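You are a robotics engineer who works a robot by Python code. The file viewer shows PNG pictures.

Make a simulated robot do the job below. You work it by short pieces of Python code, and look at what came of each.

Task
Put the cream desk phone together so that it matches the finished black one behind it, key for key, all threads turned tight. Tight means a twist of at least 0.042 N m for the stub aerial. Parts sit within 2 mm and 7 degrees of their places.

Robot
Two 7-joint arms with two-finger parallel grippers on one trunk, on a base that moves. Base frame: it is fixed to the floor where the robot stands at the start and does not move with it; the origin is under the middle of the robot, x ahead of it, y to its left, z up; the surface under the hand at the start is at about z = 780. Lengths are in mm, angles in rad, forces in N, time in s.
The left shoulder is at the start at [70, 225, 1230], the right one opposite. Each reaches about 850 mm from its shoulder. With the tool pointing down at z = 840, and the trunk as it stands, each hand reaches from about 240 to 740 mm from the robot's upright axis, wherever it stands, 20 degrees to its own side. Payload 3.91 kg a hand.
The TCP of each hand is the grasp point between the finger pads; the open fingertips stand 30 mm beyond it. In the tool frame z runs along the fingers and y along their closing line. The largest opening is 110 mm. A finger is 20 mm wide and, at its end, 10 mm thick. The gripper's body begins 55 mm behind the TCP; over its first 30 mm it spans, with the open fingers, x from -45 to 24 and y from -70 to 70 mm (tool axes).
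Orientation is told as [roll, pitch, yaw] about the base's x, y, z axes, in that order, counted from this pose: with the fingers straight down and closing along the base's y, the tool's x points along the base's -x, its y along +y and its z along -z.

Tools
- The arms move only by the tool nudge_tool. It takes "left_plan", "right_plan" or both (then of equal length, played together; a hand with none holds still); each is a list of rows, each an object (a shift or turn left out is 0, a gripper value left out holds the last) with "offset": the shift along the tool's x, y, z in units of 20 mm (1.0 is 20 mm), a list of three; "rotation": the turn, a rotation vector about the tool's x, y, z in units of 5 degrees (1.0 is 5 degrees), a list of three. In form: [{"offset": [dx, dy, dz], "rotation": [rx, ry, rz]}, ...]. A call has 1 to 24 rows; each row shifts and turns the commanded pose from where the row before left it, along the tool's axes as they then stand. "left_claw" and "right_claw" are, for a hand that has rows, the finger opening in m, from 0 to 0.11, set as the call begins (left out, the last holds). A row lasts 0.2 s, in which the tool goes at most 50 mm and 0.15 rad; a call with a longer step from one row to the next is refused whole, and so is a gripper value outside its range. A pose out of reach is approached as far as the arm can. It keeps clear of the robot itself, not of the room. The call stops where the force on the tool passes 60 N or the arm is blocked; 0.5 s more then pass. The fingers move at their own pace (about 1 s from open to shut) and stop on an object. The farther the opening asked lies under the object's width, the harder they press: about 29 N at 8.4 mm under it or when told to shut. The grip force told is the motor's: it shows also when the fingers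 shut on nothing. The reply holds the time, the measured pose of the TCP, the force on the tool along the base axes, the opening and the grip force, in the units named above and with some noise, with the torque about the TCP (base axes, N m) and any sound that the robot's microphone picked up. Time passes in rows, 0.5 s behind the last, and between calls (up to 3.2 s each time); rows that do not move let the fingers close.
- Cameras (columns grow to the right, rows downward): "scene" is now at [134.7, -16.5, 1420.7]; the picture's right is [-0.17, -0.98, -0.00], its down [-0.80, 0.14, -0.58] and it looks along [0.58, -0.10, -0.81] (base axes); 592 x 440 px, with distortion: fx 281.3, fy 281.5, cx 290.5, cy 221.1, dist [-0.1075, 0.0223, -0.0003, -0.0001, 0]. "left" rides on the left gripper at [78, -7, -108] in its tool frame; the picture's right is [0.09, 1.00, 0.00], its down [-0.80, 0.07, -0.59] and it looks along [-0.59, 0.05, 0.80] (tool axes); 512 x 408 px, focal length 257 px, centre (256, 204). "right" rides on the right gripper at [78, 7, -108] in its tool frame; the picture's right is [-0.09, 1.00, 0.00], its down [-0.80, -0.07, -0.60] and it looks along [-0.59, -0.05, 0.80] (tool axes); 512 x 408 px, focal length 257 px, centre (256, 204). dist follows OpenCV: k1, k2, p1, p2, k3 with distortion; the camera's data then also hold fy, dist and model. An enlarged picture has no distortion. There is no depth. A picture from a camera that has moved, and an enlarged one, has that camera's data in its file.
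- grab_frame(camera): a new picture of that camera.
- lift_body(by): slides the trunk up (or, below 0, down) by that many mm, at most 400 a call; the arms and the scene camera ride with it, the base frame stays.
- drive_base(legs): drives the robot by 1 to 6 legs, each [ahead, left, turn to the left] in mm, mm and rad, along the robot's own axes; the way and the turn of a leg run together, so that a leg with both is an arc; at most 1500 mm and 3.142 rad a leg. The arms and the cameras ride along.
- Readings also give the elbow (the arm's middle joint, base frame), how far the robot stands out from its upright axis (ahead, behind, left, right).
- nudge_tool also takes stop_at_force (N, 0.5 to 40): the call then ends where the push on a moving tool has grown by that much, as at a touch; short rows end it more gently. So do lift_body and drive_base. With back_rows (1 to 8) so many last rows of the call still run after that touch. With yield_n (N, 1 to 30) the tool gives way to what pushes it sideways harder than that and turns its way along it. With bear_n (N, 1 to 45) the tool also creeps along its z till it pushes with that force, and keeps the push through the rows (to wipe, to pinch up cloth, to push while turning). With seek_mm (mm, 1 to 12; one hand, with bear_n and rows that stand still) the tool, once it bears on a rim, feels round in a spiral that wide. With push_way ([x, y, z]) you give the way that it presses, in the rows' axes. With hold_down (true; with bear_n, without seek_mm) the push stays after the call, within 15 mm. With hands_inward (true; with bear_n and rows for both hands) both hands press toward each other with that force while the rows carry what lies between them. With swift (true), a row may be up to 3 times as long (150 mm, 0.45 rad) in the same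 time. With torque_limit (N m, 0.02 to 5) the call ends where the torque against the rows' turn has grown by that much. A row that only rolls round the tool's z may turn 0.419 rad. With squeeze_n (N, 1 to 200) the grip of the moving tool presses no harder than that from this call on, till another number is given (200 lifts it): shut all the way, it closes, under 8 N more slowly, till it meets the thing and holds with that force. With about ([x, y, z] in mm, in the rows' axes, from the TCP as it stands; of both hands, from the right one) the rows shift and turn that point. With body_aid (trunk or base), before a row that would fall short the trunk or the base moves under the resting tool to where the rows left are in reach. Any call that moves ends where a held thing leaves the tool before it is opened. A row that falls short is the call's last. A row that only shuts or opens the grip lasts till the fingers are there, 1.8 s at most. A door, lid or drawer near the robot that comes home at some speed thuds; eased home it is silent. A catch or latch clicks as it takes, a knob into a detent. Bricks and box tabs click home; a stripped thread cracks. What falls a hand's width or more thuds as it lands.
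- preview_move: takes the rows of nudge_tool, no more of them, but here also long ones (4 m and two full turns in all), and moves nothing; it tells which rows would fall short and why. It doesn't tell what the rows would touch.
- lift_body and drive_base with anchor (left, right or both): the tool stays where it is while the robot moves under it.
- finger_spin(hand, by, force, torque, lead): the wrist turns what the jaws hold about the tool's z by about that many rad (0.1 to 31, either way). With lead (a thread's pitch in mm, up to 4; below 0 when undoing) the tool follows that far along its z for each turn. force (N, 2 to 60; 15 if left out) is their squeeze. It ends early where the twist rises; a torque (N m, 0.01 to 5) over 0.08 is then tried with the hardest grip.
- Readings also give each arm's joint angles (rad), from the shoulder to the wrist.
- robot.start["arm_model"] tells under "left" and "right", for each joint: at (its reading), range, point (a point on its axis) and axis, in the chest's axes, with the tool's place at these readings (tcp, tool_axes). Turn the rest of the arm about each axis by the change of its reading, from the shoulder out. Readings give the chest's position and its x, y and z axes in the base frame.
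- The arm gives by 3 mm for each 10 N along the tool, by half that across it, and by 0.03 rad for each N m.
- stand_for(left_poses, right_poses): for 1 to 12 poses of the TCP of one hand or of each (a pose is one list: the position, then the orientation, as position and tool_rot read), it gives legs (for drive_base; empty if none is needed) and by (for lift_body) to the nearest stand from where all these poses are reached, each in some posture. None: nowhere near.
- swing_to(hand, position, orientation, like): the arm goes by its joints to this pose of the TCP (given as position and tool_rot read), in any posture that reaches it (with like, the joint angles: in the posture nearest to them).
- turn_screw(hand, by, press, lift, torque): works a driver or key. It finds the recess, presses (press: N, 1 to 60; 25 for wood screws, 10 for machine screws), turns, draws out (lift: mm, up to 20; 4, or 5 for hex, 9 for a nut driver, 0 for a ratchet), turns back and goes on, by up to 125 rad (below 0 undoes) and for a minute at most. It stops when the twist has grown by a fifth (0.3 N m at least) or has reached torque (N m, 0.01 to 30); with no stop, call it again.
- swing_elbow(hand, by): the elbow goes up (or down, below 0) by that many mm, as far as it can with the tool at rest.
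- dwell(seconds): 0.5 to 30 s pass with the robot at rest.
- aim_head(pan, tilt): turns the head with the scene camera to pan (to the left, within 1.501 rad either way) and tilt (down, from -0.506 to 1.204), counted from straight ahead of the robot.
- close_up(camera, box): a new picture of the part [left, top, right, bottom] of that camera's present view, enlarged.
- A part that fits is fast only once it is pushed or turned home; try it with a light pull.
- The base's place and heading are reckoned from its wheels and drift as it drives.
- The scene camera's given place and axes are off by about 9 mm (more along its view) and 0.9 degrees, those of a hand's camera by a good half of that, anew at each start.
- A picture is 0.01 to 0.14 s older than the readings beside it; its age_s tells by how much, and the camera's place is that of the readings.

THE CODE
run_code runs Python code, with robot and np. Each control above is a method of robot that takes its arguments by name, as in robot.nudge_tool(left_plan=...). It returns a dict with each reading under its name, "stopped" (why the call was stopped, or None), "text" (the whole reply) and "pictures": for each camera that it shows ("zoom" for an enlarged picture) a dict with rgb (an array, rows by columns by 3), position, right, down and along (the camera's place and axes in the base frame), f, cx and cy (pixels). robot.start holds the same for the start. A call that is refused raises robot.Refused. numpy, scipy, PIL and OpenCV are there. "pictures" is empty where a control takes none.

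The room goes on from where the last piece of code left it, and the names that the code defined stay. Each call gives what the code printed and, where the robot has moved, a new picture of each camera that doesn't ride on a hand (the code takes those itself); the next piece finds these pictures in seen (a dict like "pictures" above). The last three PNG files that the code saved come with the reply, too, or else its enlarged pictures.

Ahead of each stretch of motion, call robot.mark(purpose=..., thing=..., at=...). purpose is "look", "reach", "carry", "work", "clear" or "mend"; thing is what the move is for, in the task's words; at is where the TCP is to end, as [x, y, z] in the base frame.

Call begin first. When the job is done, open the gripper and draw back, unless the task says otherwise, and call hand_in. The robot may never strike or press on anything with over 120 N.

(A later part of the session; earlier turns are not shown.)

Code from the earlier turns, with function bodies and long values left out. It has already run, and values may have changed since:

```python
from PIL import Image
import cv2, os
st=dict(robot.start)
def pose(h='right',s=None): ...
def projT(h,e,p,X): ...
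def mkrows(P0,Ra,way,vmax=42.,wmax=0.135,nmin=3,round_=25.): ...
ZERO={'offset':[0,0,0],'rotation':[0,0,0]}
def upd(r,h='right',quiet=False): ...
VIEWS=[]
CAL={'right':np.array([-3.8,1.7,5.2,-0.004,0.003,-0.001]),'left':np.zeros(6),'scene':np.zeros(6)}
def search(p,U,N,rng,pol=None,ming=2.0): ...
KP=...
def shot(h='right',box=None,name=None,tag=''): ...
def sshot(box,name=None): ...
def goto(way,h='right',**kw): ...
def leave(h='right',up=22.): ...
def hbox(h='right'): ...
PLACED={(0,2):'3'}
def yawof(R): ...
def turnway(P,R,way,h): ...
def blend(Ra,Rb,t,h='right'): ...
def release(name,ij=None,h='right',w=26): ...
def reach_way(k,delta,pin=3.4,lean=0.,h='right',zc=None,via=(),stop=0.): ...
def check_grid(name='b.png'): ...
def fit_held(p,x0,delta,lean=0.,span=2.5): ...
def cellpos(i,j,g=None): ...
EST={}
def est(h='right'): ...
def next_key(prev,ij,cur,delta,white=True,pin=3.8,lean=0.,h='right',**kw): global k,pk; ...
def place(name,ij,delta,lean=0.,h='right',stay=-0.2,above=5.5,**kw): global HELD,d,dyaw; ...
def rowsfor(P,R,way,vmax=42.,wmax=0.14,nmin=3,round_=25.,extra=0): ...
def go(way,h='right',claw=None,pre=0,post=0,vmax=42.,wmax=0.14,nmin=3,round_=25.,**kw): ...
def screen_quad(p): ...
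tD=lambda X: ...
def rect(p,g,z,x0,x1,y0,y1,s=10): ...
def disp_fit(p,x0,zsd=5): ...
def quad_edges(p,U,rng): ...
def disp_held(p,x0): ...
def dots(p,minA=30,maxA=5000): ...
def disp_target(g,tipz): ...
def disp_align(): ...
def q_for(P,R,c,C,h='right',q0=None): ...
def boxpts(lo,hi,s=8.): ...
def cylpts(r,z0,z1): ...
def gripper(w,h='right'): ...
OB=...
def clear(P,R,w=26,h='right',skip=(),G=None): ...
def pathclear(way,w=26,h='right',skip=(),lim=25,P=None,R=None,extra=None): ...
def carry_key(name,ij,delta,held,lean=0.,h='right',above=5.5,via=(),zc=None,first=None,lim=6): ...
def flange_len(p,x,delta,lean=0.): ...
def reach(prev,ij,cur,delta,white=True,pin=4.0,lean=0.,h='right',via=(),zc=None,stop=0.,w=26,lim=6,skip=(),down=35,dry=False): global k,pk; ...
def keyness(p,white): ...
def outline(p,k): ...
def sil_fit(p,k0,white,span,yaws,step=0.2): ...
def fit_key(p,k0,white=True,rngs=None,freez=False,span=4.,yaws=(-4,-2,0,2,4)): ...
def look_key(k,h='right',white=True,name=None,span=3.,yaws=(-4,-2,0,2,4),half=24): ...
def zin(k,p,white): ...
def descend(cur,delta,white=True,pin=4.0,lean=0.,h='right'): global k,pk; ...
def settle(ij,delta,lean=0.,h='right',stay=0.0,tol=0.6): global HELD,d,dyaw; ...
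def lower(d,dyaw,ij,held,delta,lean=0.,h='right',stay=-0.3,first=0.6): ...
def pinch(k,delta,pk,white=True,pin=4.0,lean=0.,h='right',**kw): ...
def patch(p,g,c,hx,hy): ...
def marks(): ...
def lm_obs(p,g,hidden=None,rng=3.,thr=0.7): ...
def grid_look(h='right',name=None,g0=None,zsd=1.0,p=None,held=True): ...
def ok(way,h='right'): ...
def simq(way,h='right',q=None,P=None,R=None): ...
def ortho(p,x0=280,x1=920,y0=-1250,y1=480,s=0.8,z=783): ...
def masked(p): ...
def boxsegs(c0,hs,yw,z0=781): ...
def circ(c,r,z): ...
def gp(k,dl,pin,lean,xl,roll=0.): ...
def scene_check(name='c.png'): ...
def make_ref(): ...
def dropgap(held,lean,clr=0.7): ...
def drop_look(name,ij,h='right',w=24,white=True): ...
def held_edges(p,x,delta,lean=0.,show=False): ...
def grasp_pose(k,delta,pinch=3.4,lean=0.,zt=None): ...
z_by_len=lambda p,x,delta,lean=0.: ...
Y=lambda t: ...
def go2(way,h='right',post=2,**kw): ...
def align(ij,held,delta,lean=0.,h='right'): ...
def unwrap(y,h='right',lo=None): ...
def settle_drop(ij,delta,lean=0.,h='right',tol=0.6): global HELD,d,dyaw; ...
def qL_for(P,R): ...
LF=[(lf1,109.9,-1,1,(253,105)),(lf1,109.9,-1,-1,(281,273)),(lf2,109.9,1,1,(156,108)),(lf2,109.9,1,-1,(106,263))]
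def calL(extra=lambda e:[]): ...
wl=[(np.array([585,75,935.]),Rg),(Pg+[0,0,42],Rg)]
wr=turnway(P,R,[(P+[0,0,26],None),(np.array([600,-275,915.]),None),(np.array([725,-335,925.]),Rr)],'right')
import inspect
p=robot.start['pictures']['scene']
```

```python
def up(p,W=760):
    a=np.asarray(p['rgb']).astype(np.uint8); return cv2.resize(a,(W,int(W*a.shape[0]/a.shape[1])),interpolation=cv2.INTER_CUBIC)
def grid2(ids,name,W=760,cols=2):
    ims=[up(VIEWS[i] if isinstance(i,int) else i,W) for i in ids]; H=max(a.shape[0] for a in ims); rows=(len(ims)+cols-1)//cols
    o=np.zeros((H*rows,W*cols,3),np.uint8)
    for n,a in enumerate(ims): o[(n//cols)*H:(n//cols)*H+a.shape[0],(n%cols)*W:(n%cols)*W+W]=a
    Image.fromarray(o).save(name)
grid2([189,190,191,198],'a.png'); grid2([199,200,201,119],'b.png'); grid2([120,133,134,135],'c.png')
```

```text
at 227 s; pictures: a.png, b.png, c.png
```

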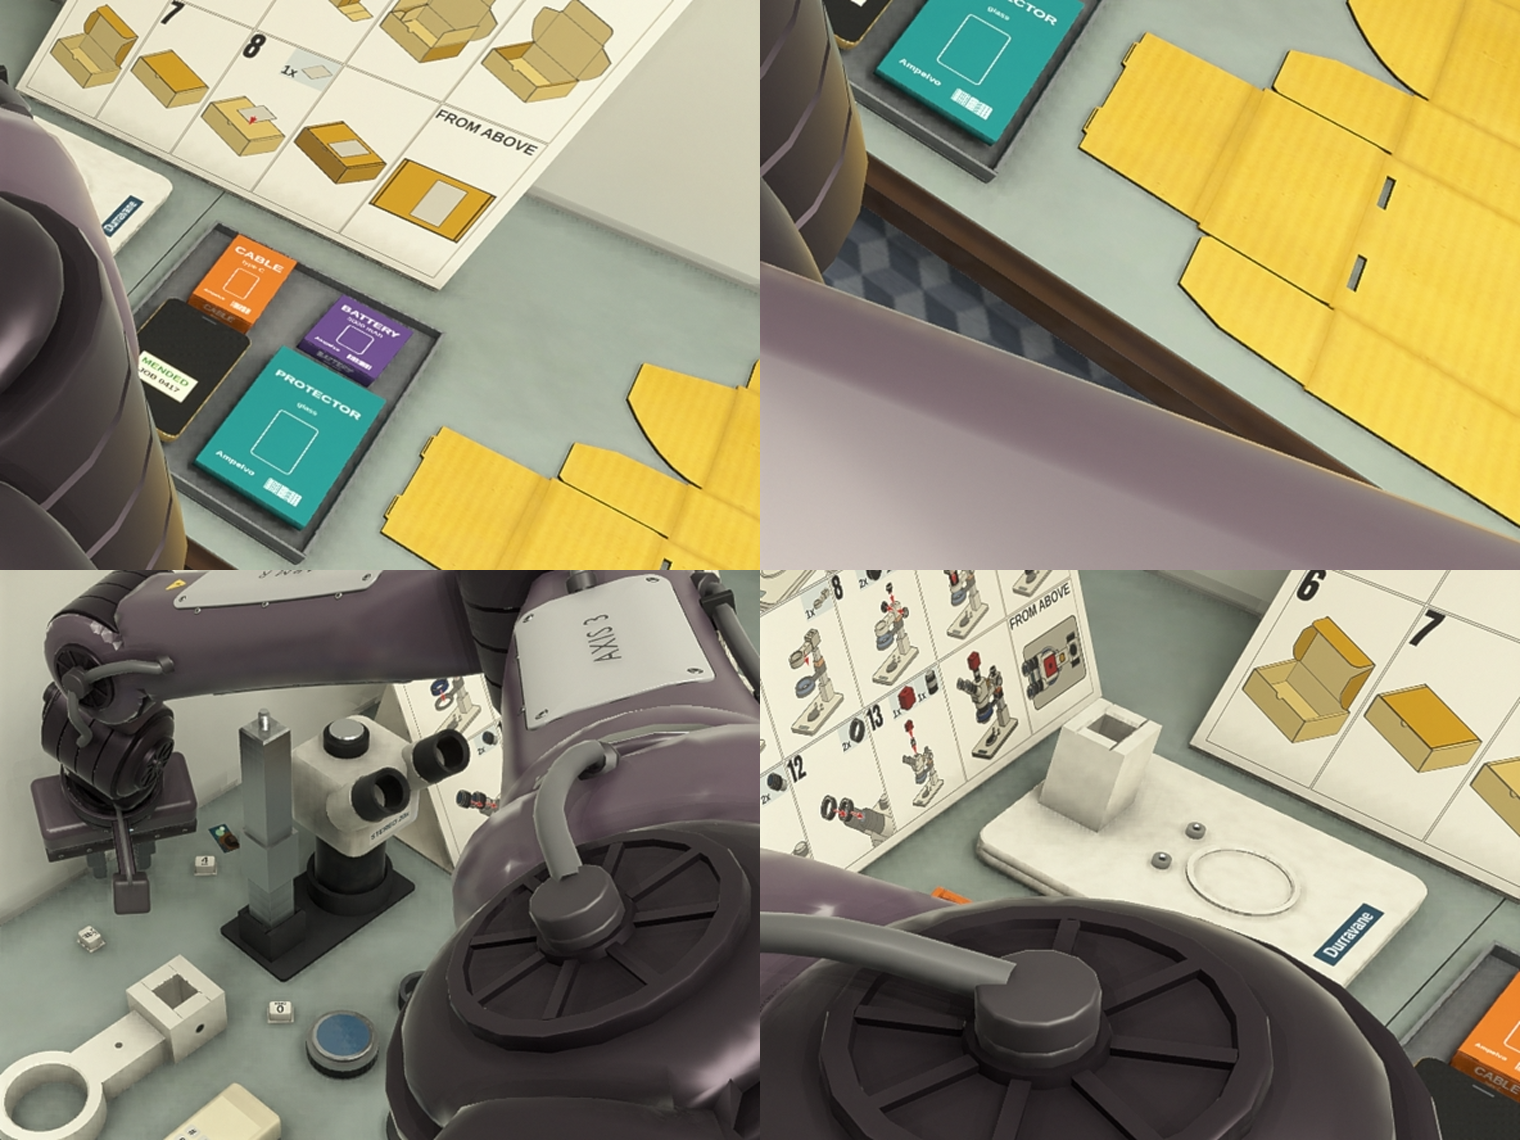

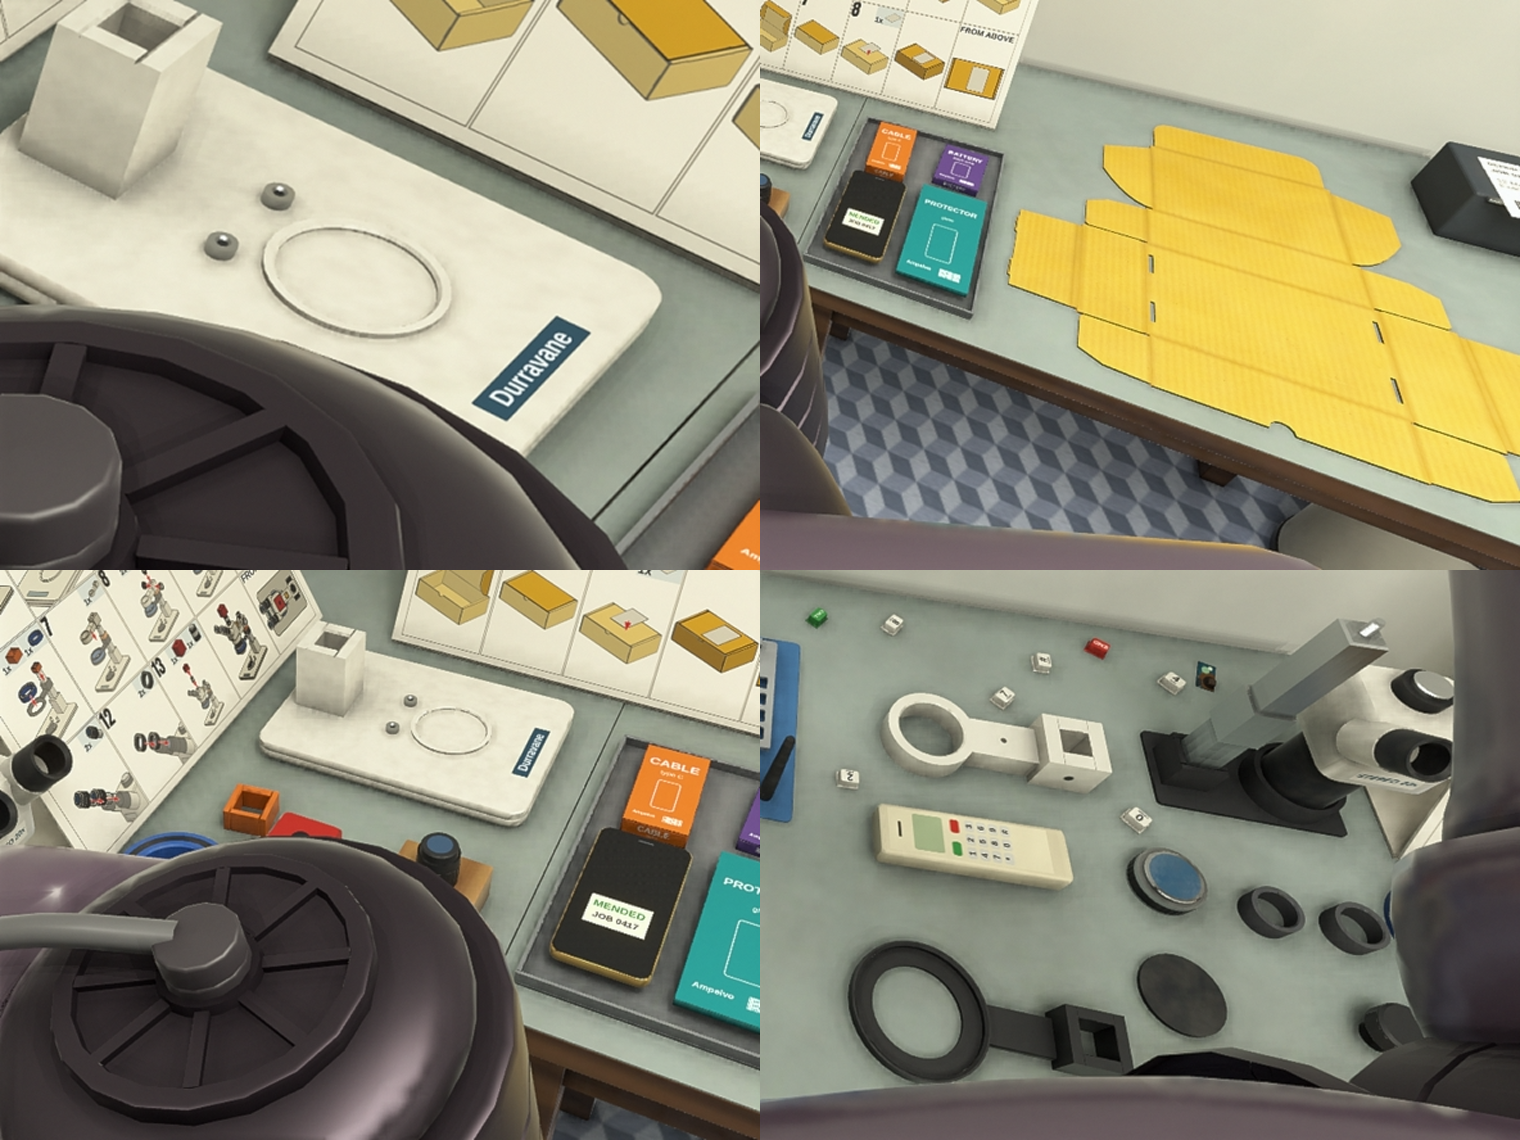

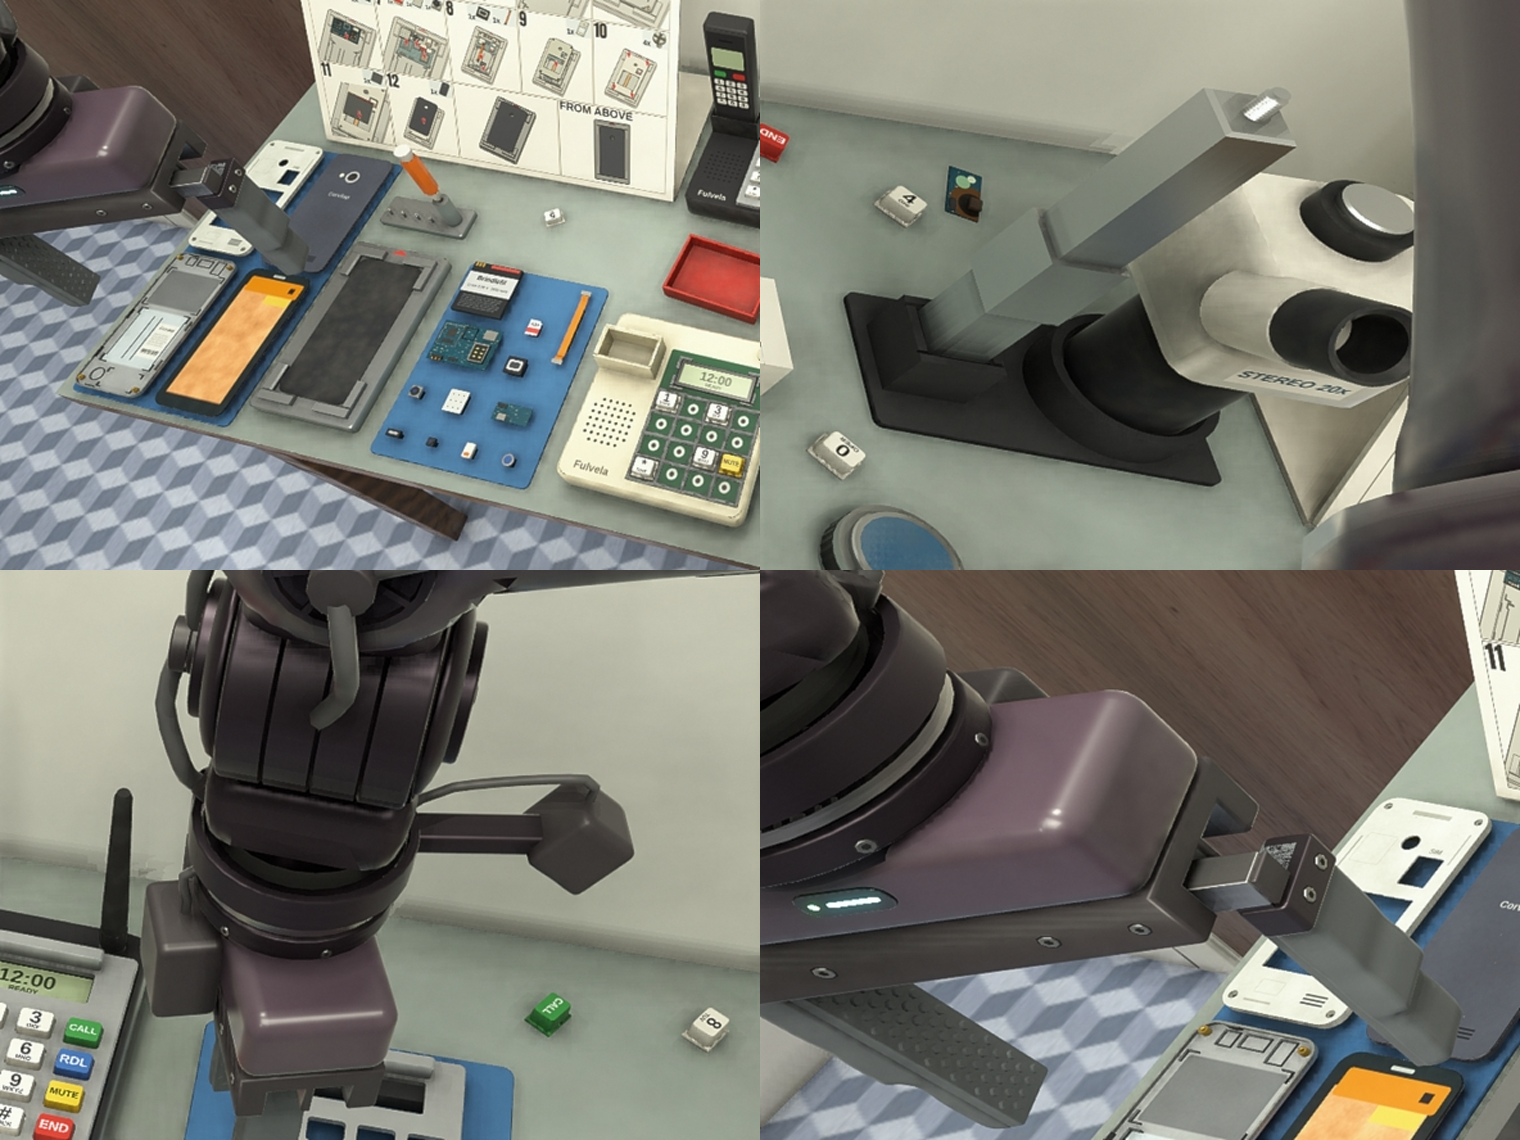

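```python
grid2([183,203,218,231],'a.png'); grid2([237,0,35,117],'b.png'); grid2([137,149,162,88],'c.png')
```

```text
at 227 s; pictures: a.png, b.png, c.png
```

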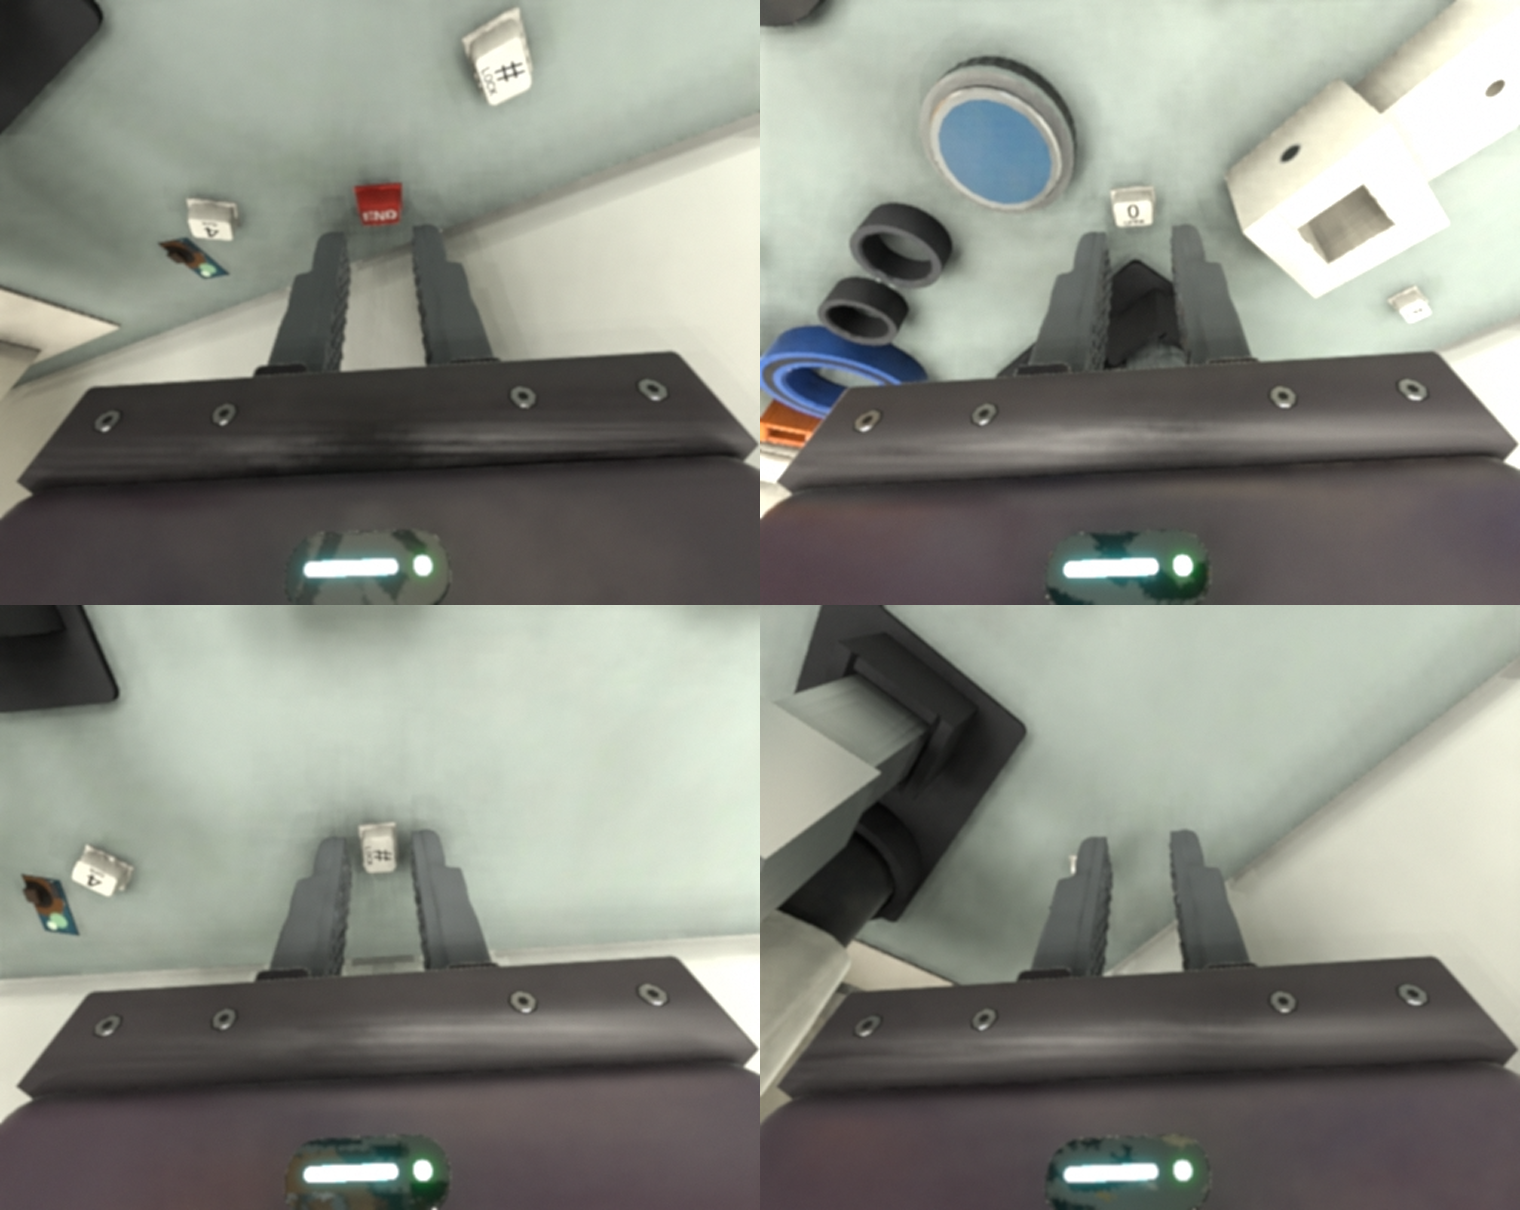

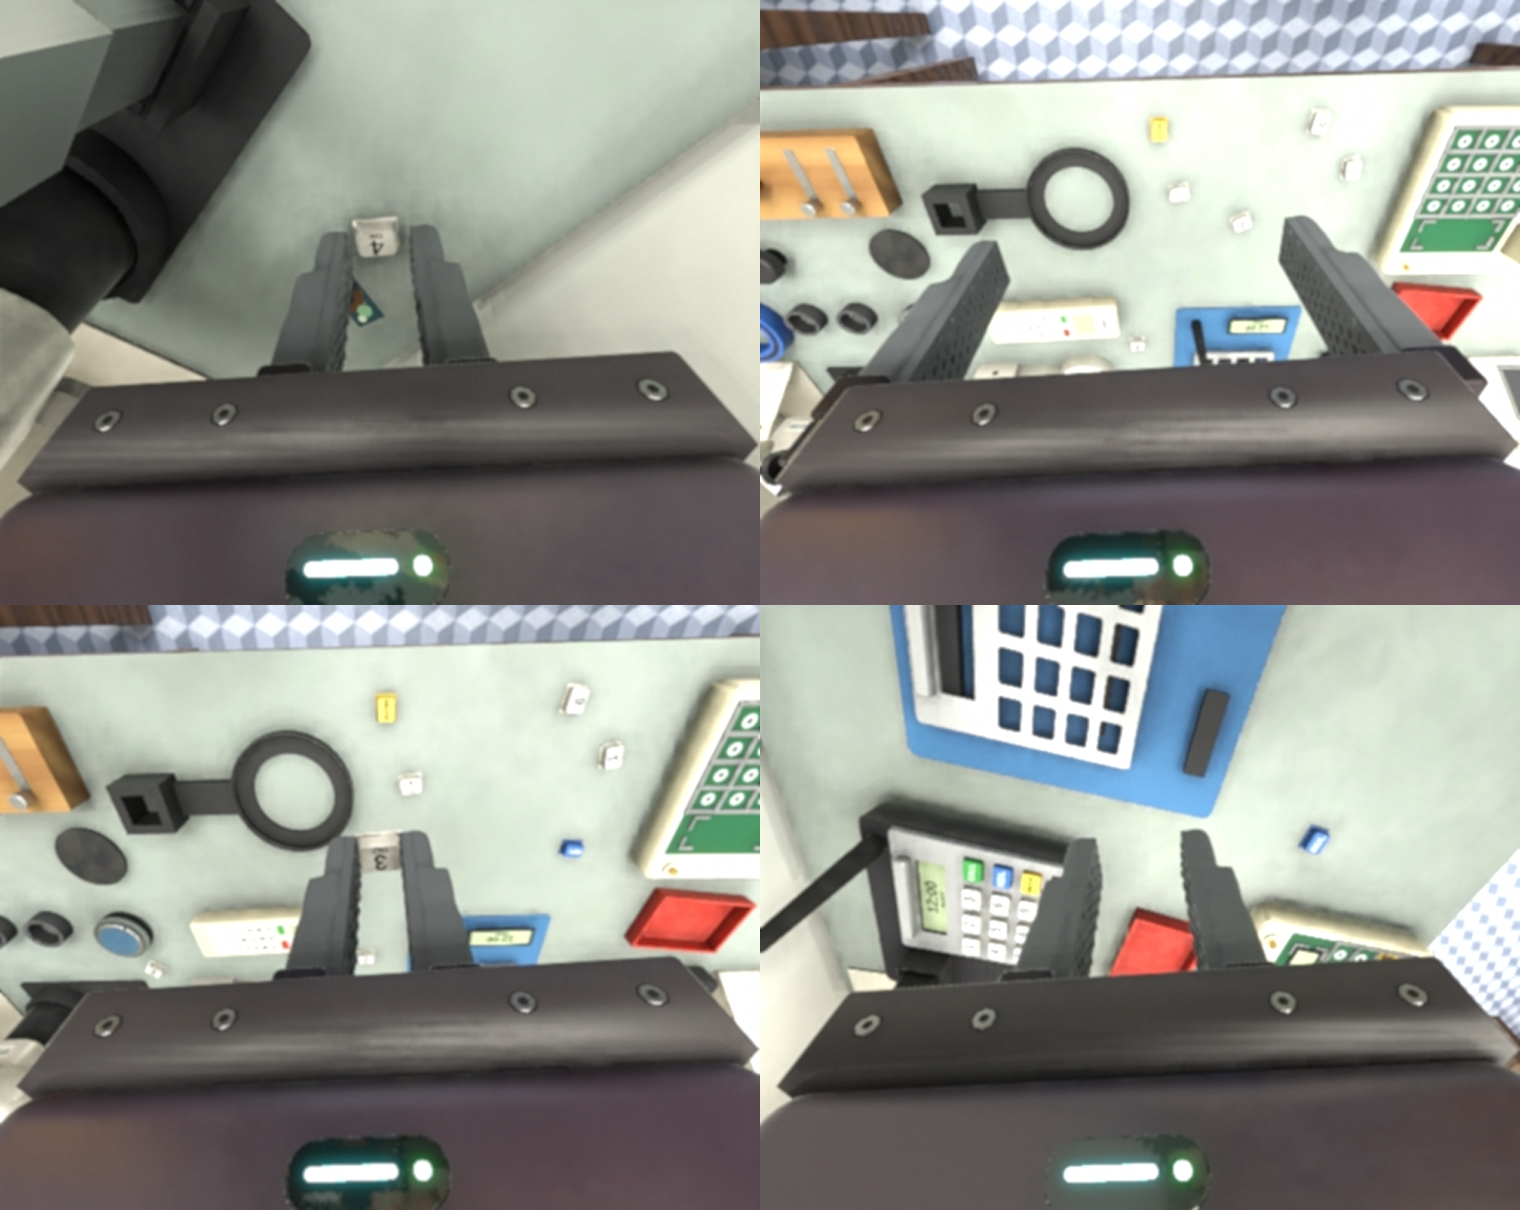

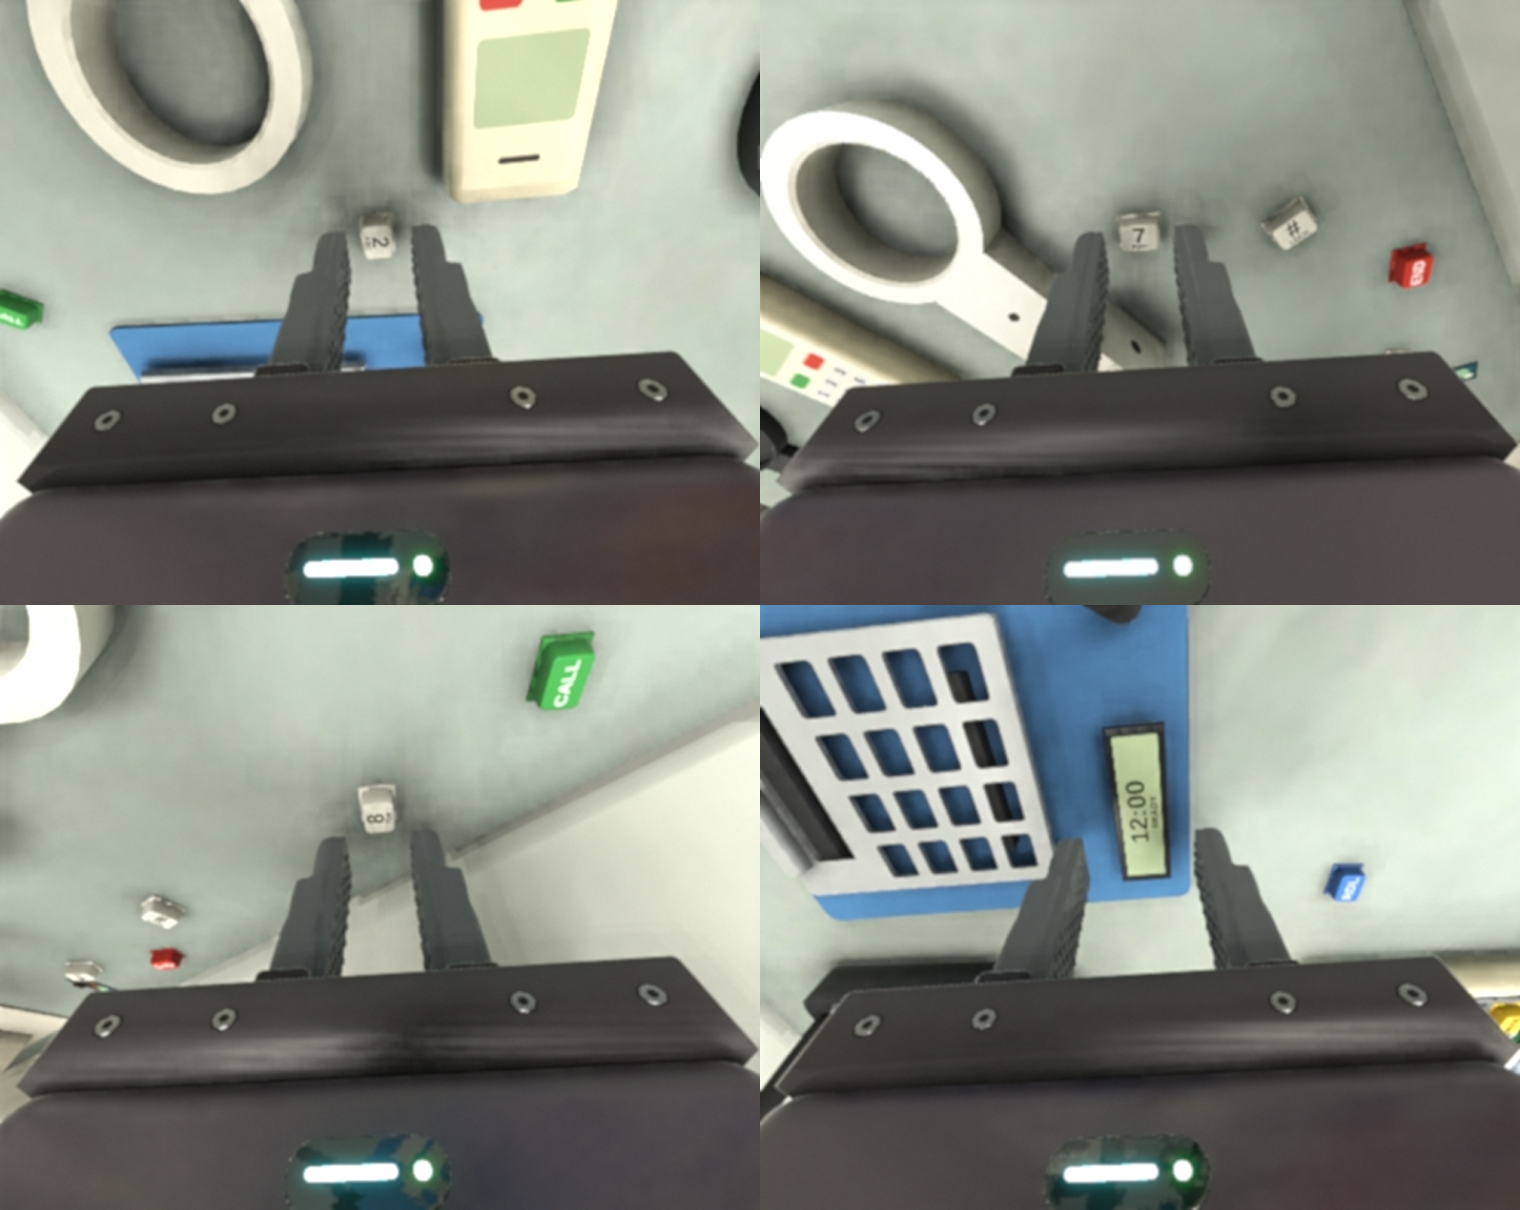

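```python
def both(wl,wr,lclaw=None,rclaw=None,post=0,**kw):
    rl=mkrows(est('left'),pose('left')[1],wl); rr=mkrows(est('right'),pose('right')[1],wr)
    n=max(len(rl),len(rr))
    def fitn(h,w,n):
        for s in np.arange(1.0,0.2,-0.02):
            r_=mkrows(est(h),pose(h)[1],w,vmax=42*s,wmax=0.14*s)
            if len(r_)>n: break
            best=r_
        return best+[ZERO]*(n-len(best))
    rl=fitn('left',wl,n)+[ZERO]*post; rr=fitn('right',wr,n)+[ZERO]*post; assert len(rl)<=24
    t=robot.preview_move(left_plan=rl,right_plan=rr)['text']; print(len(rl),t[:300])
    a=dict(left_plan=rl,right_plan=rr)
    if lclaw is not None: a['left_claw']=lclaw/1000
    if rclaw is not None: a['right_claw']=rclaw/1000
    return a,t
a,t=both(wl,wr,lclaw=26)
pathclear(wl,110,'left',skip=()); pathclear(wr,23,'right',skip=('keys','phone'))
```

```text
14 every row is in reach
   clearance {'poster0': 18, 'poster1': 5, 'poster2': 9, 'poster3': 18}
   clearance {}
at 227 s; pictures: scene
```

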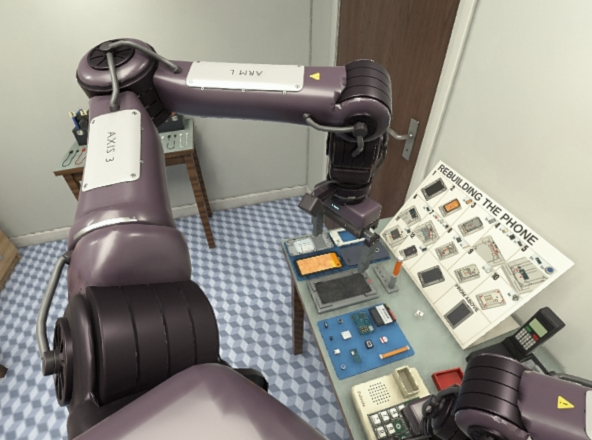

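```python
c_=pathclear(wl,26,'left',skip=()); assert min(c_.values())>15
robot.mark(purpose='reach',thing='key 5 (left hand) and face plate (right hand)',at=wl[-1][0].tolist())
r=robot.nudge_tool(**a); upd(r,'left'); upd(r,'right')
for h,w in(('left',wl),('right',wr)):
    e=pose(h)[0]-w[-1][0]; EST[h]=pose(h)[0]-0.4*np.clip(e,-2.5,2.5); print(h,e.round(1))
pl=shot('left',tag='L5'); pr=shot('right',tag='Rplate'); grid2([pl,pr],'a.png')
p=shot('scene'); Image.fromarray(cv2.resize(np.asarray(p['rgb']),None,fx=2,fy=2,interpolation=cv2.INTER_CUBIC)).save('b.png')
```

```text
clearance {}
t 230.7 left [649.2, 70.9, 857.0] [ 0.17 -0.4  30.6 ] w 25.6 grip 0.1 F [0.1, 0.6, 0.3] q [ 1.62  0.31 -2.11  1.05 -1.12  0.28  2.56] STOP: None
    ["left joints allow a turn about the tool's z of: [5.76, -0.698]", "right joints allow a turn about the tool's z of: [4.887, -1.222]"]
t 230.7 right [722.3, -335.8, 924.0] [ -0.06   0.57 -94.02] w 23.2 grip 0.0 F [0.0, 0.7, 0.9] q [ 1.89  0.65 -2.19  1.53 -1.14  0.27 -1.87] STOP: None
    ["left joints allow a turn about the tool's z of: [5.76, -0.698]", "right joints allow a turn about the tool's z of: [4.887, -1.222]"]
left [ 0.6 -1.  -1.2]
right [-2.7 -0.8 -1. ]
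at 231 s; pictures: scene, a.png, b.png
```

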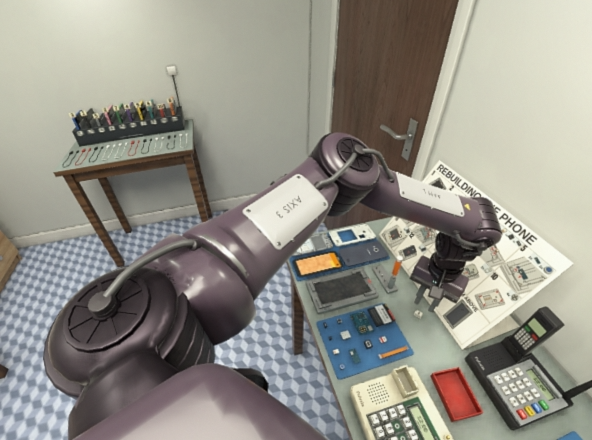

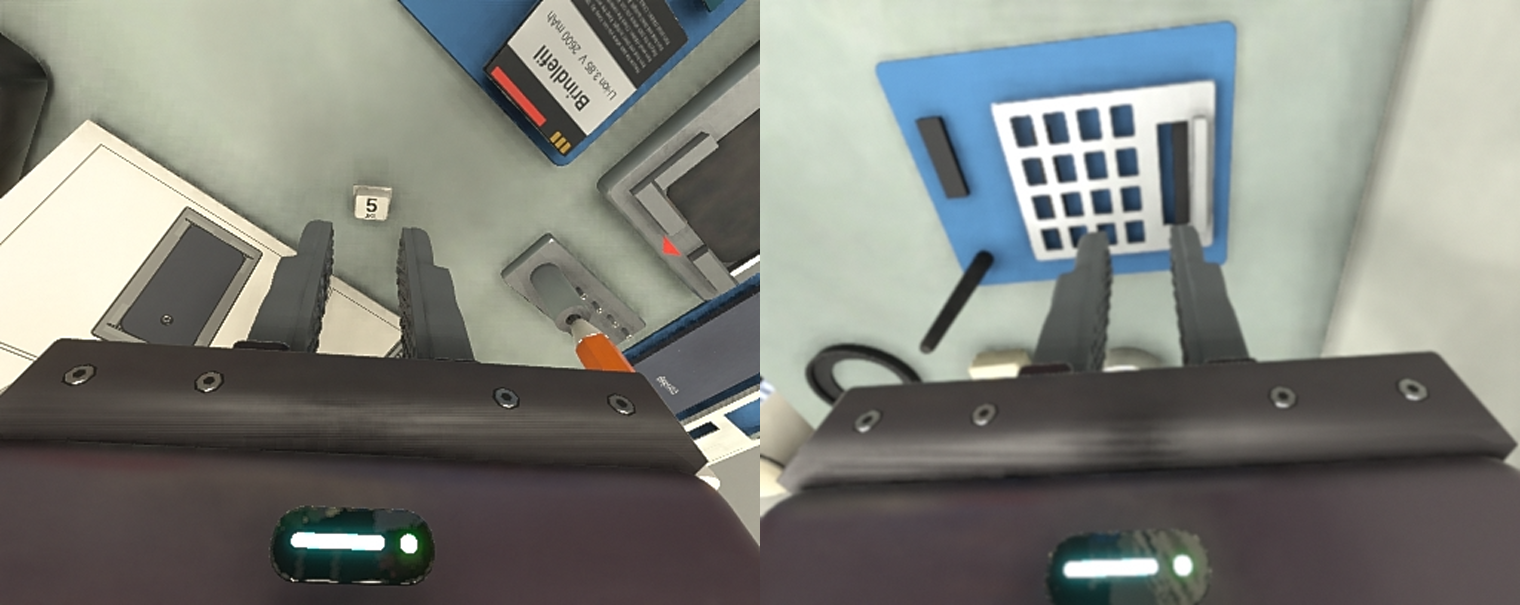

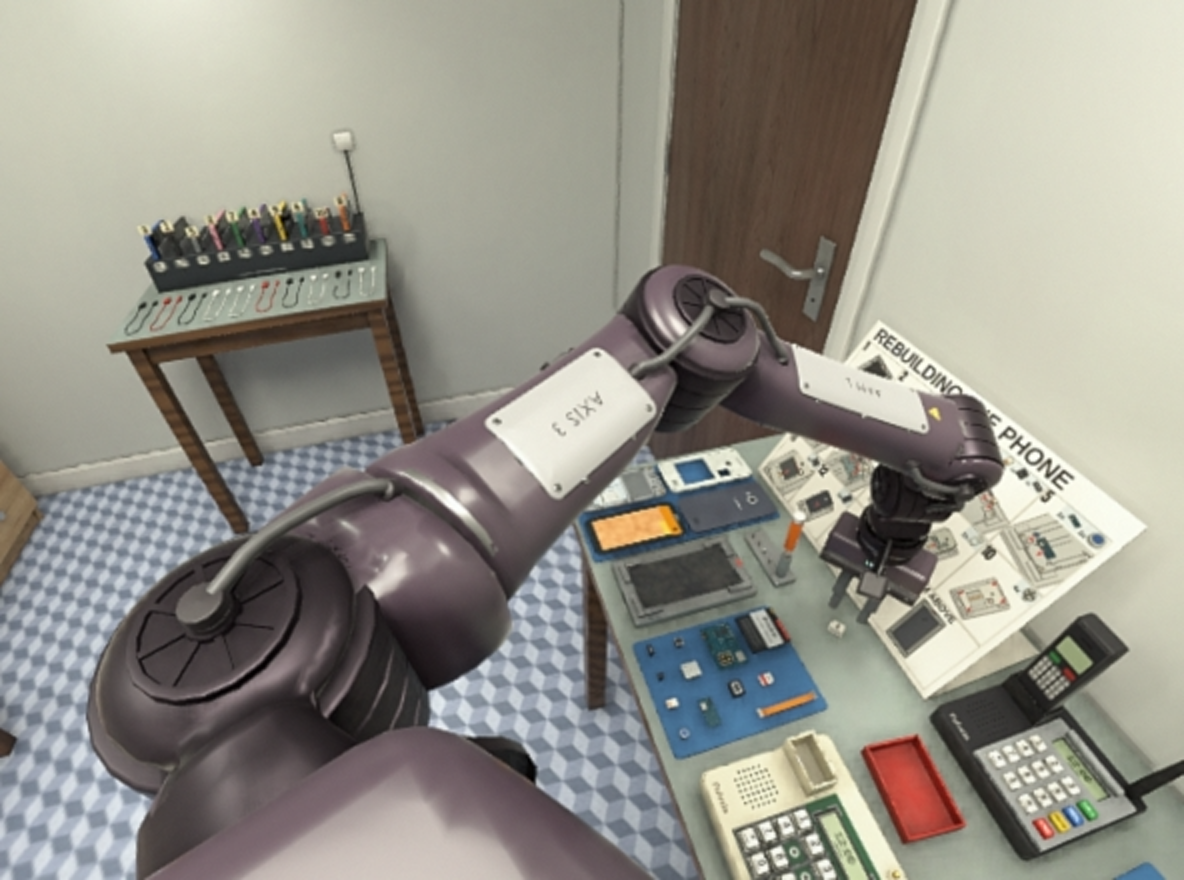

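```python
ps=[sshot(b) for b in ([50,90,130,175],[120,85,205,170],[0,190,200,330],[190,190,330,400])]
def gridfit(ps,name,W=760,H=600,cols=2):
    rows=(len(ps)+cols-1)//cols; o=np.zeros((H*rows,W*cols,3),np.uint8)
    for n,p in enumerate(ps):
        a=np.asarray(p['rgb'] if isinstance(p,dict) else p).astype(np.uint8); s=min(W/a.shape[1],H/a.shape[0]); a=cv2.resize(a,None,fx=s,fy=s,interpolation=cv2.INTER_CUBIC)[:H,:W]
        o[(n//cols)*H:(n//cols)*H+a.shape[0],(n%cols)*W:(n%cols)*W+a.shape[1]]=a
    Image.fromarray(o).save(name)
gridfit(ps,'a.png')
ps=[sshot(b) for b in ([310,290,420,380],[280,215,400,300],[430,290,592,410],[350,350,490,440])]; gridfit(ps,'b.png')
```

```text
at 231 s; pictures: a.png, b.png
```

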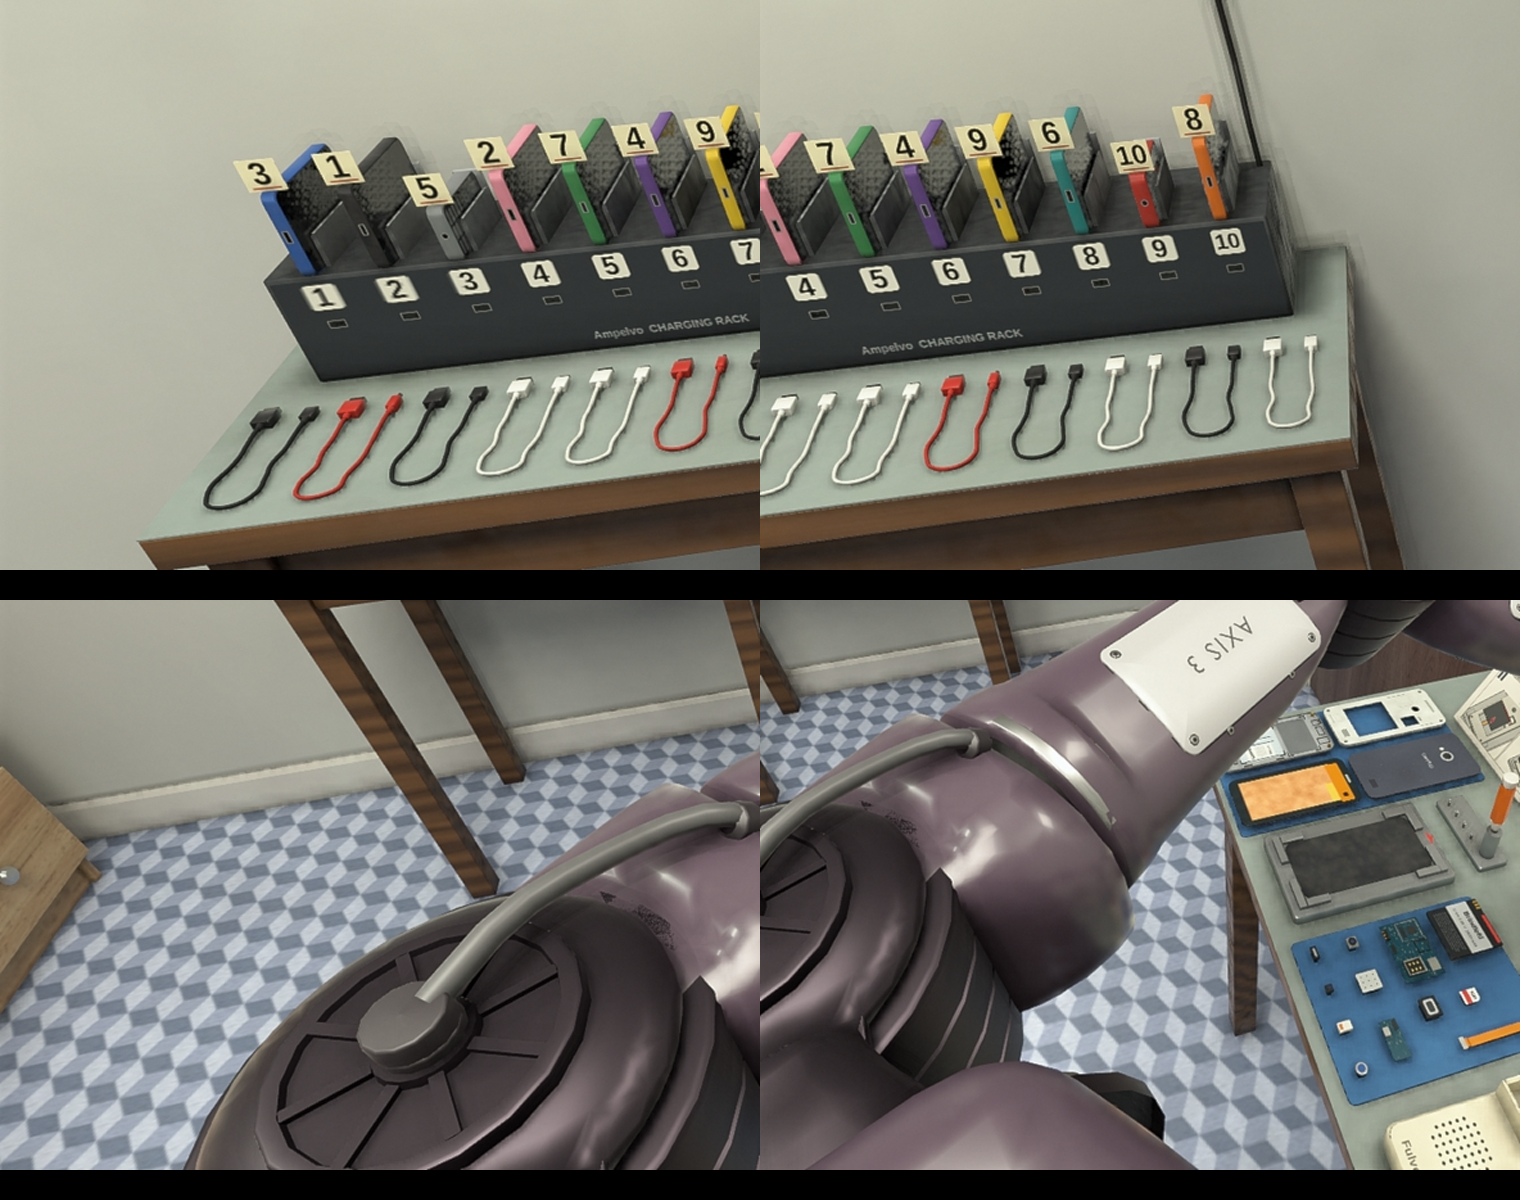

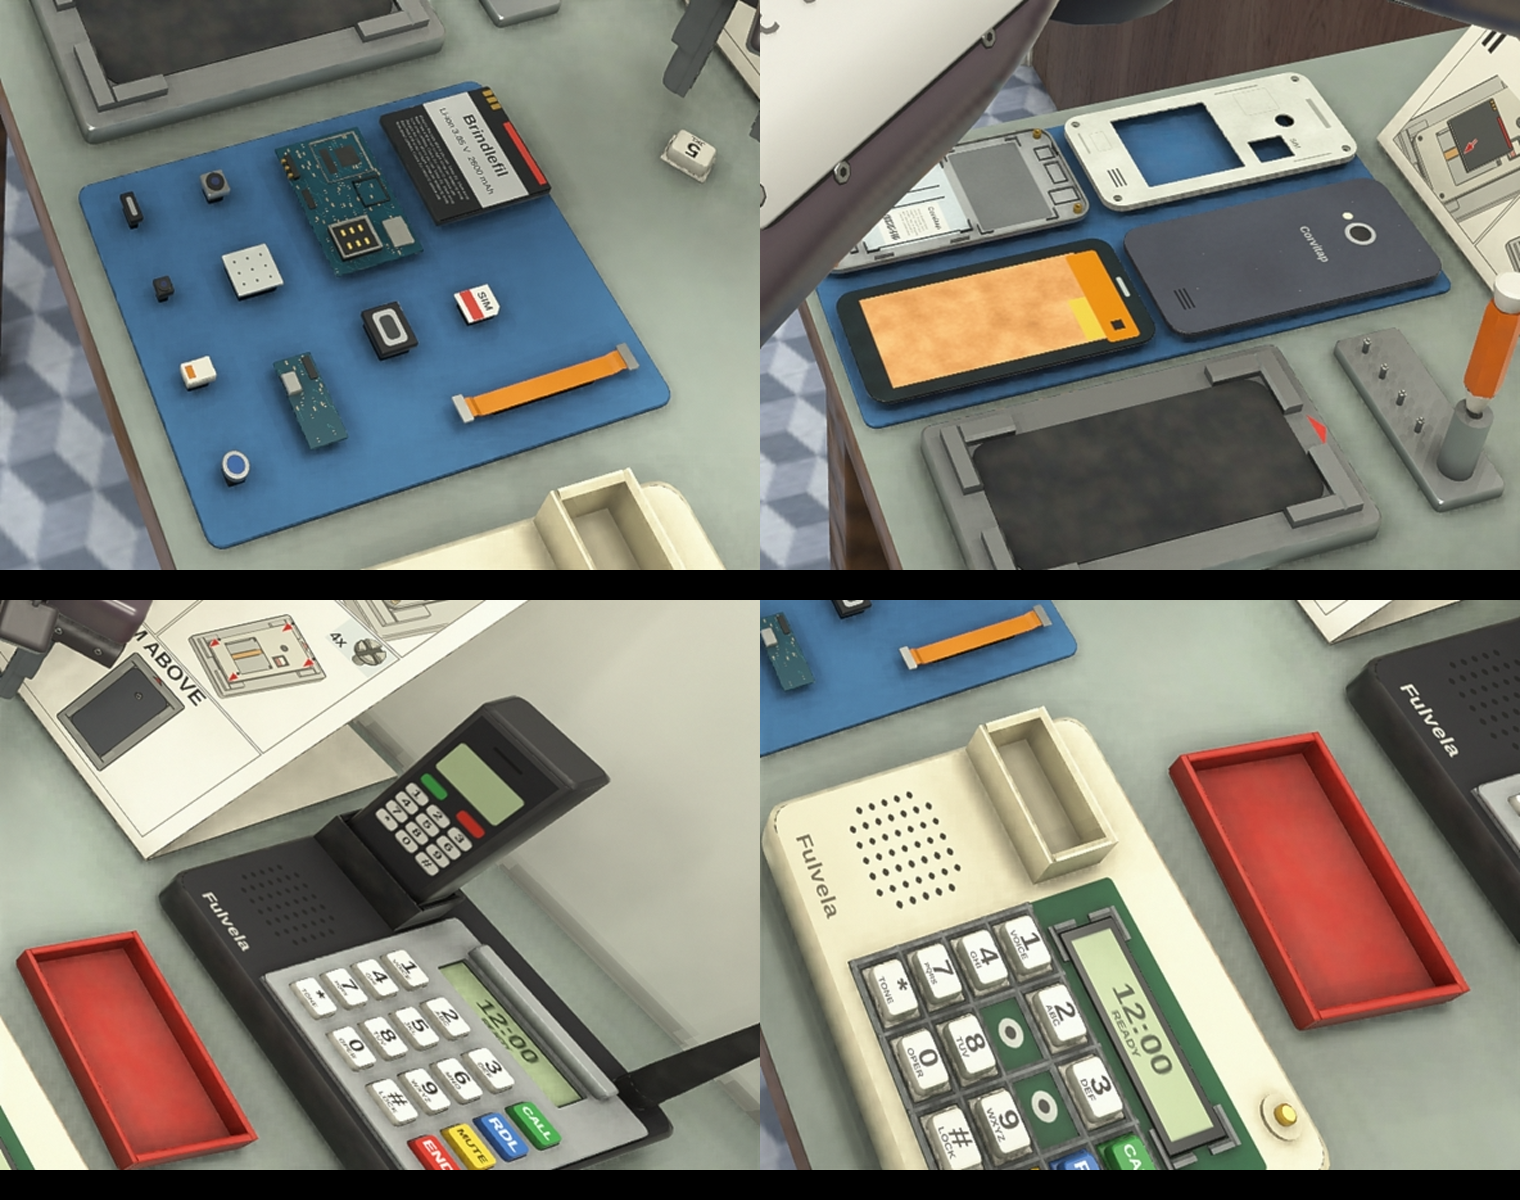

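```python
print(CAL, [(w,s,sx,np.round(uv)) for p,w,s,sx,uv in LF])
pz=shot('left',box=[195,120,305,208],tag='Lf'); w=st['left_width']
im=np.asarray(pz['rgb']).astype(np.uint8).copy(); print(im.shape,w)
im=cv2.resize(im,None,fx=2,fy=2,interpolation=cv2.INTER_CUBIC)
for s in(-1,1):
    for sx in(-1,1):
        u=projT('left',CAL['left'],pz,(sx*9.71,s*(w/2+0.78),30)); print(s,sx,np.round(u,1)); cv2.circle(im,tuple(int(round(v*2+0.5)) for v in u),3,(255,0,0),-1)
Image.fromarray(im).save('a.png')
```

```text
{'right': array([-1.938,  1.289,  3.806, -0.011,  0.006, -0.001]), 'left': array([-3.281,  4.623,  1.49 , -0.003,  0.003,  0.001]), 'scene': array([-3.65 ,  5.901,  0.811, -0.006, -0.01 ,  0.006])} [(109.9, -1, 1, array([253, 105])), (109.9, -1, -1, array([281, 273])), (109.9, 1, 1, array([156, 108])), (109.9, 1, -1, array([106, 263]))]
(408, 512, 3) 25.6
-1 -1 [134.7 271.5]
-1 1 [137.1 136.8]
1 -1 [336.9 286.5]
1 1 [354.8 154.3]
at 231 s; pictures: a.png
```

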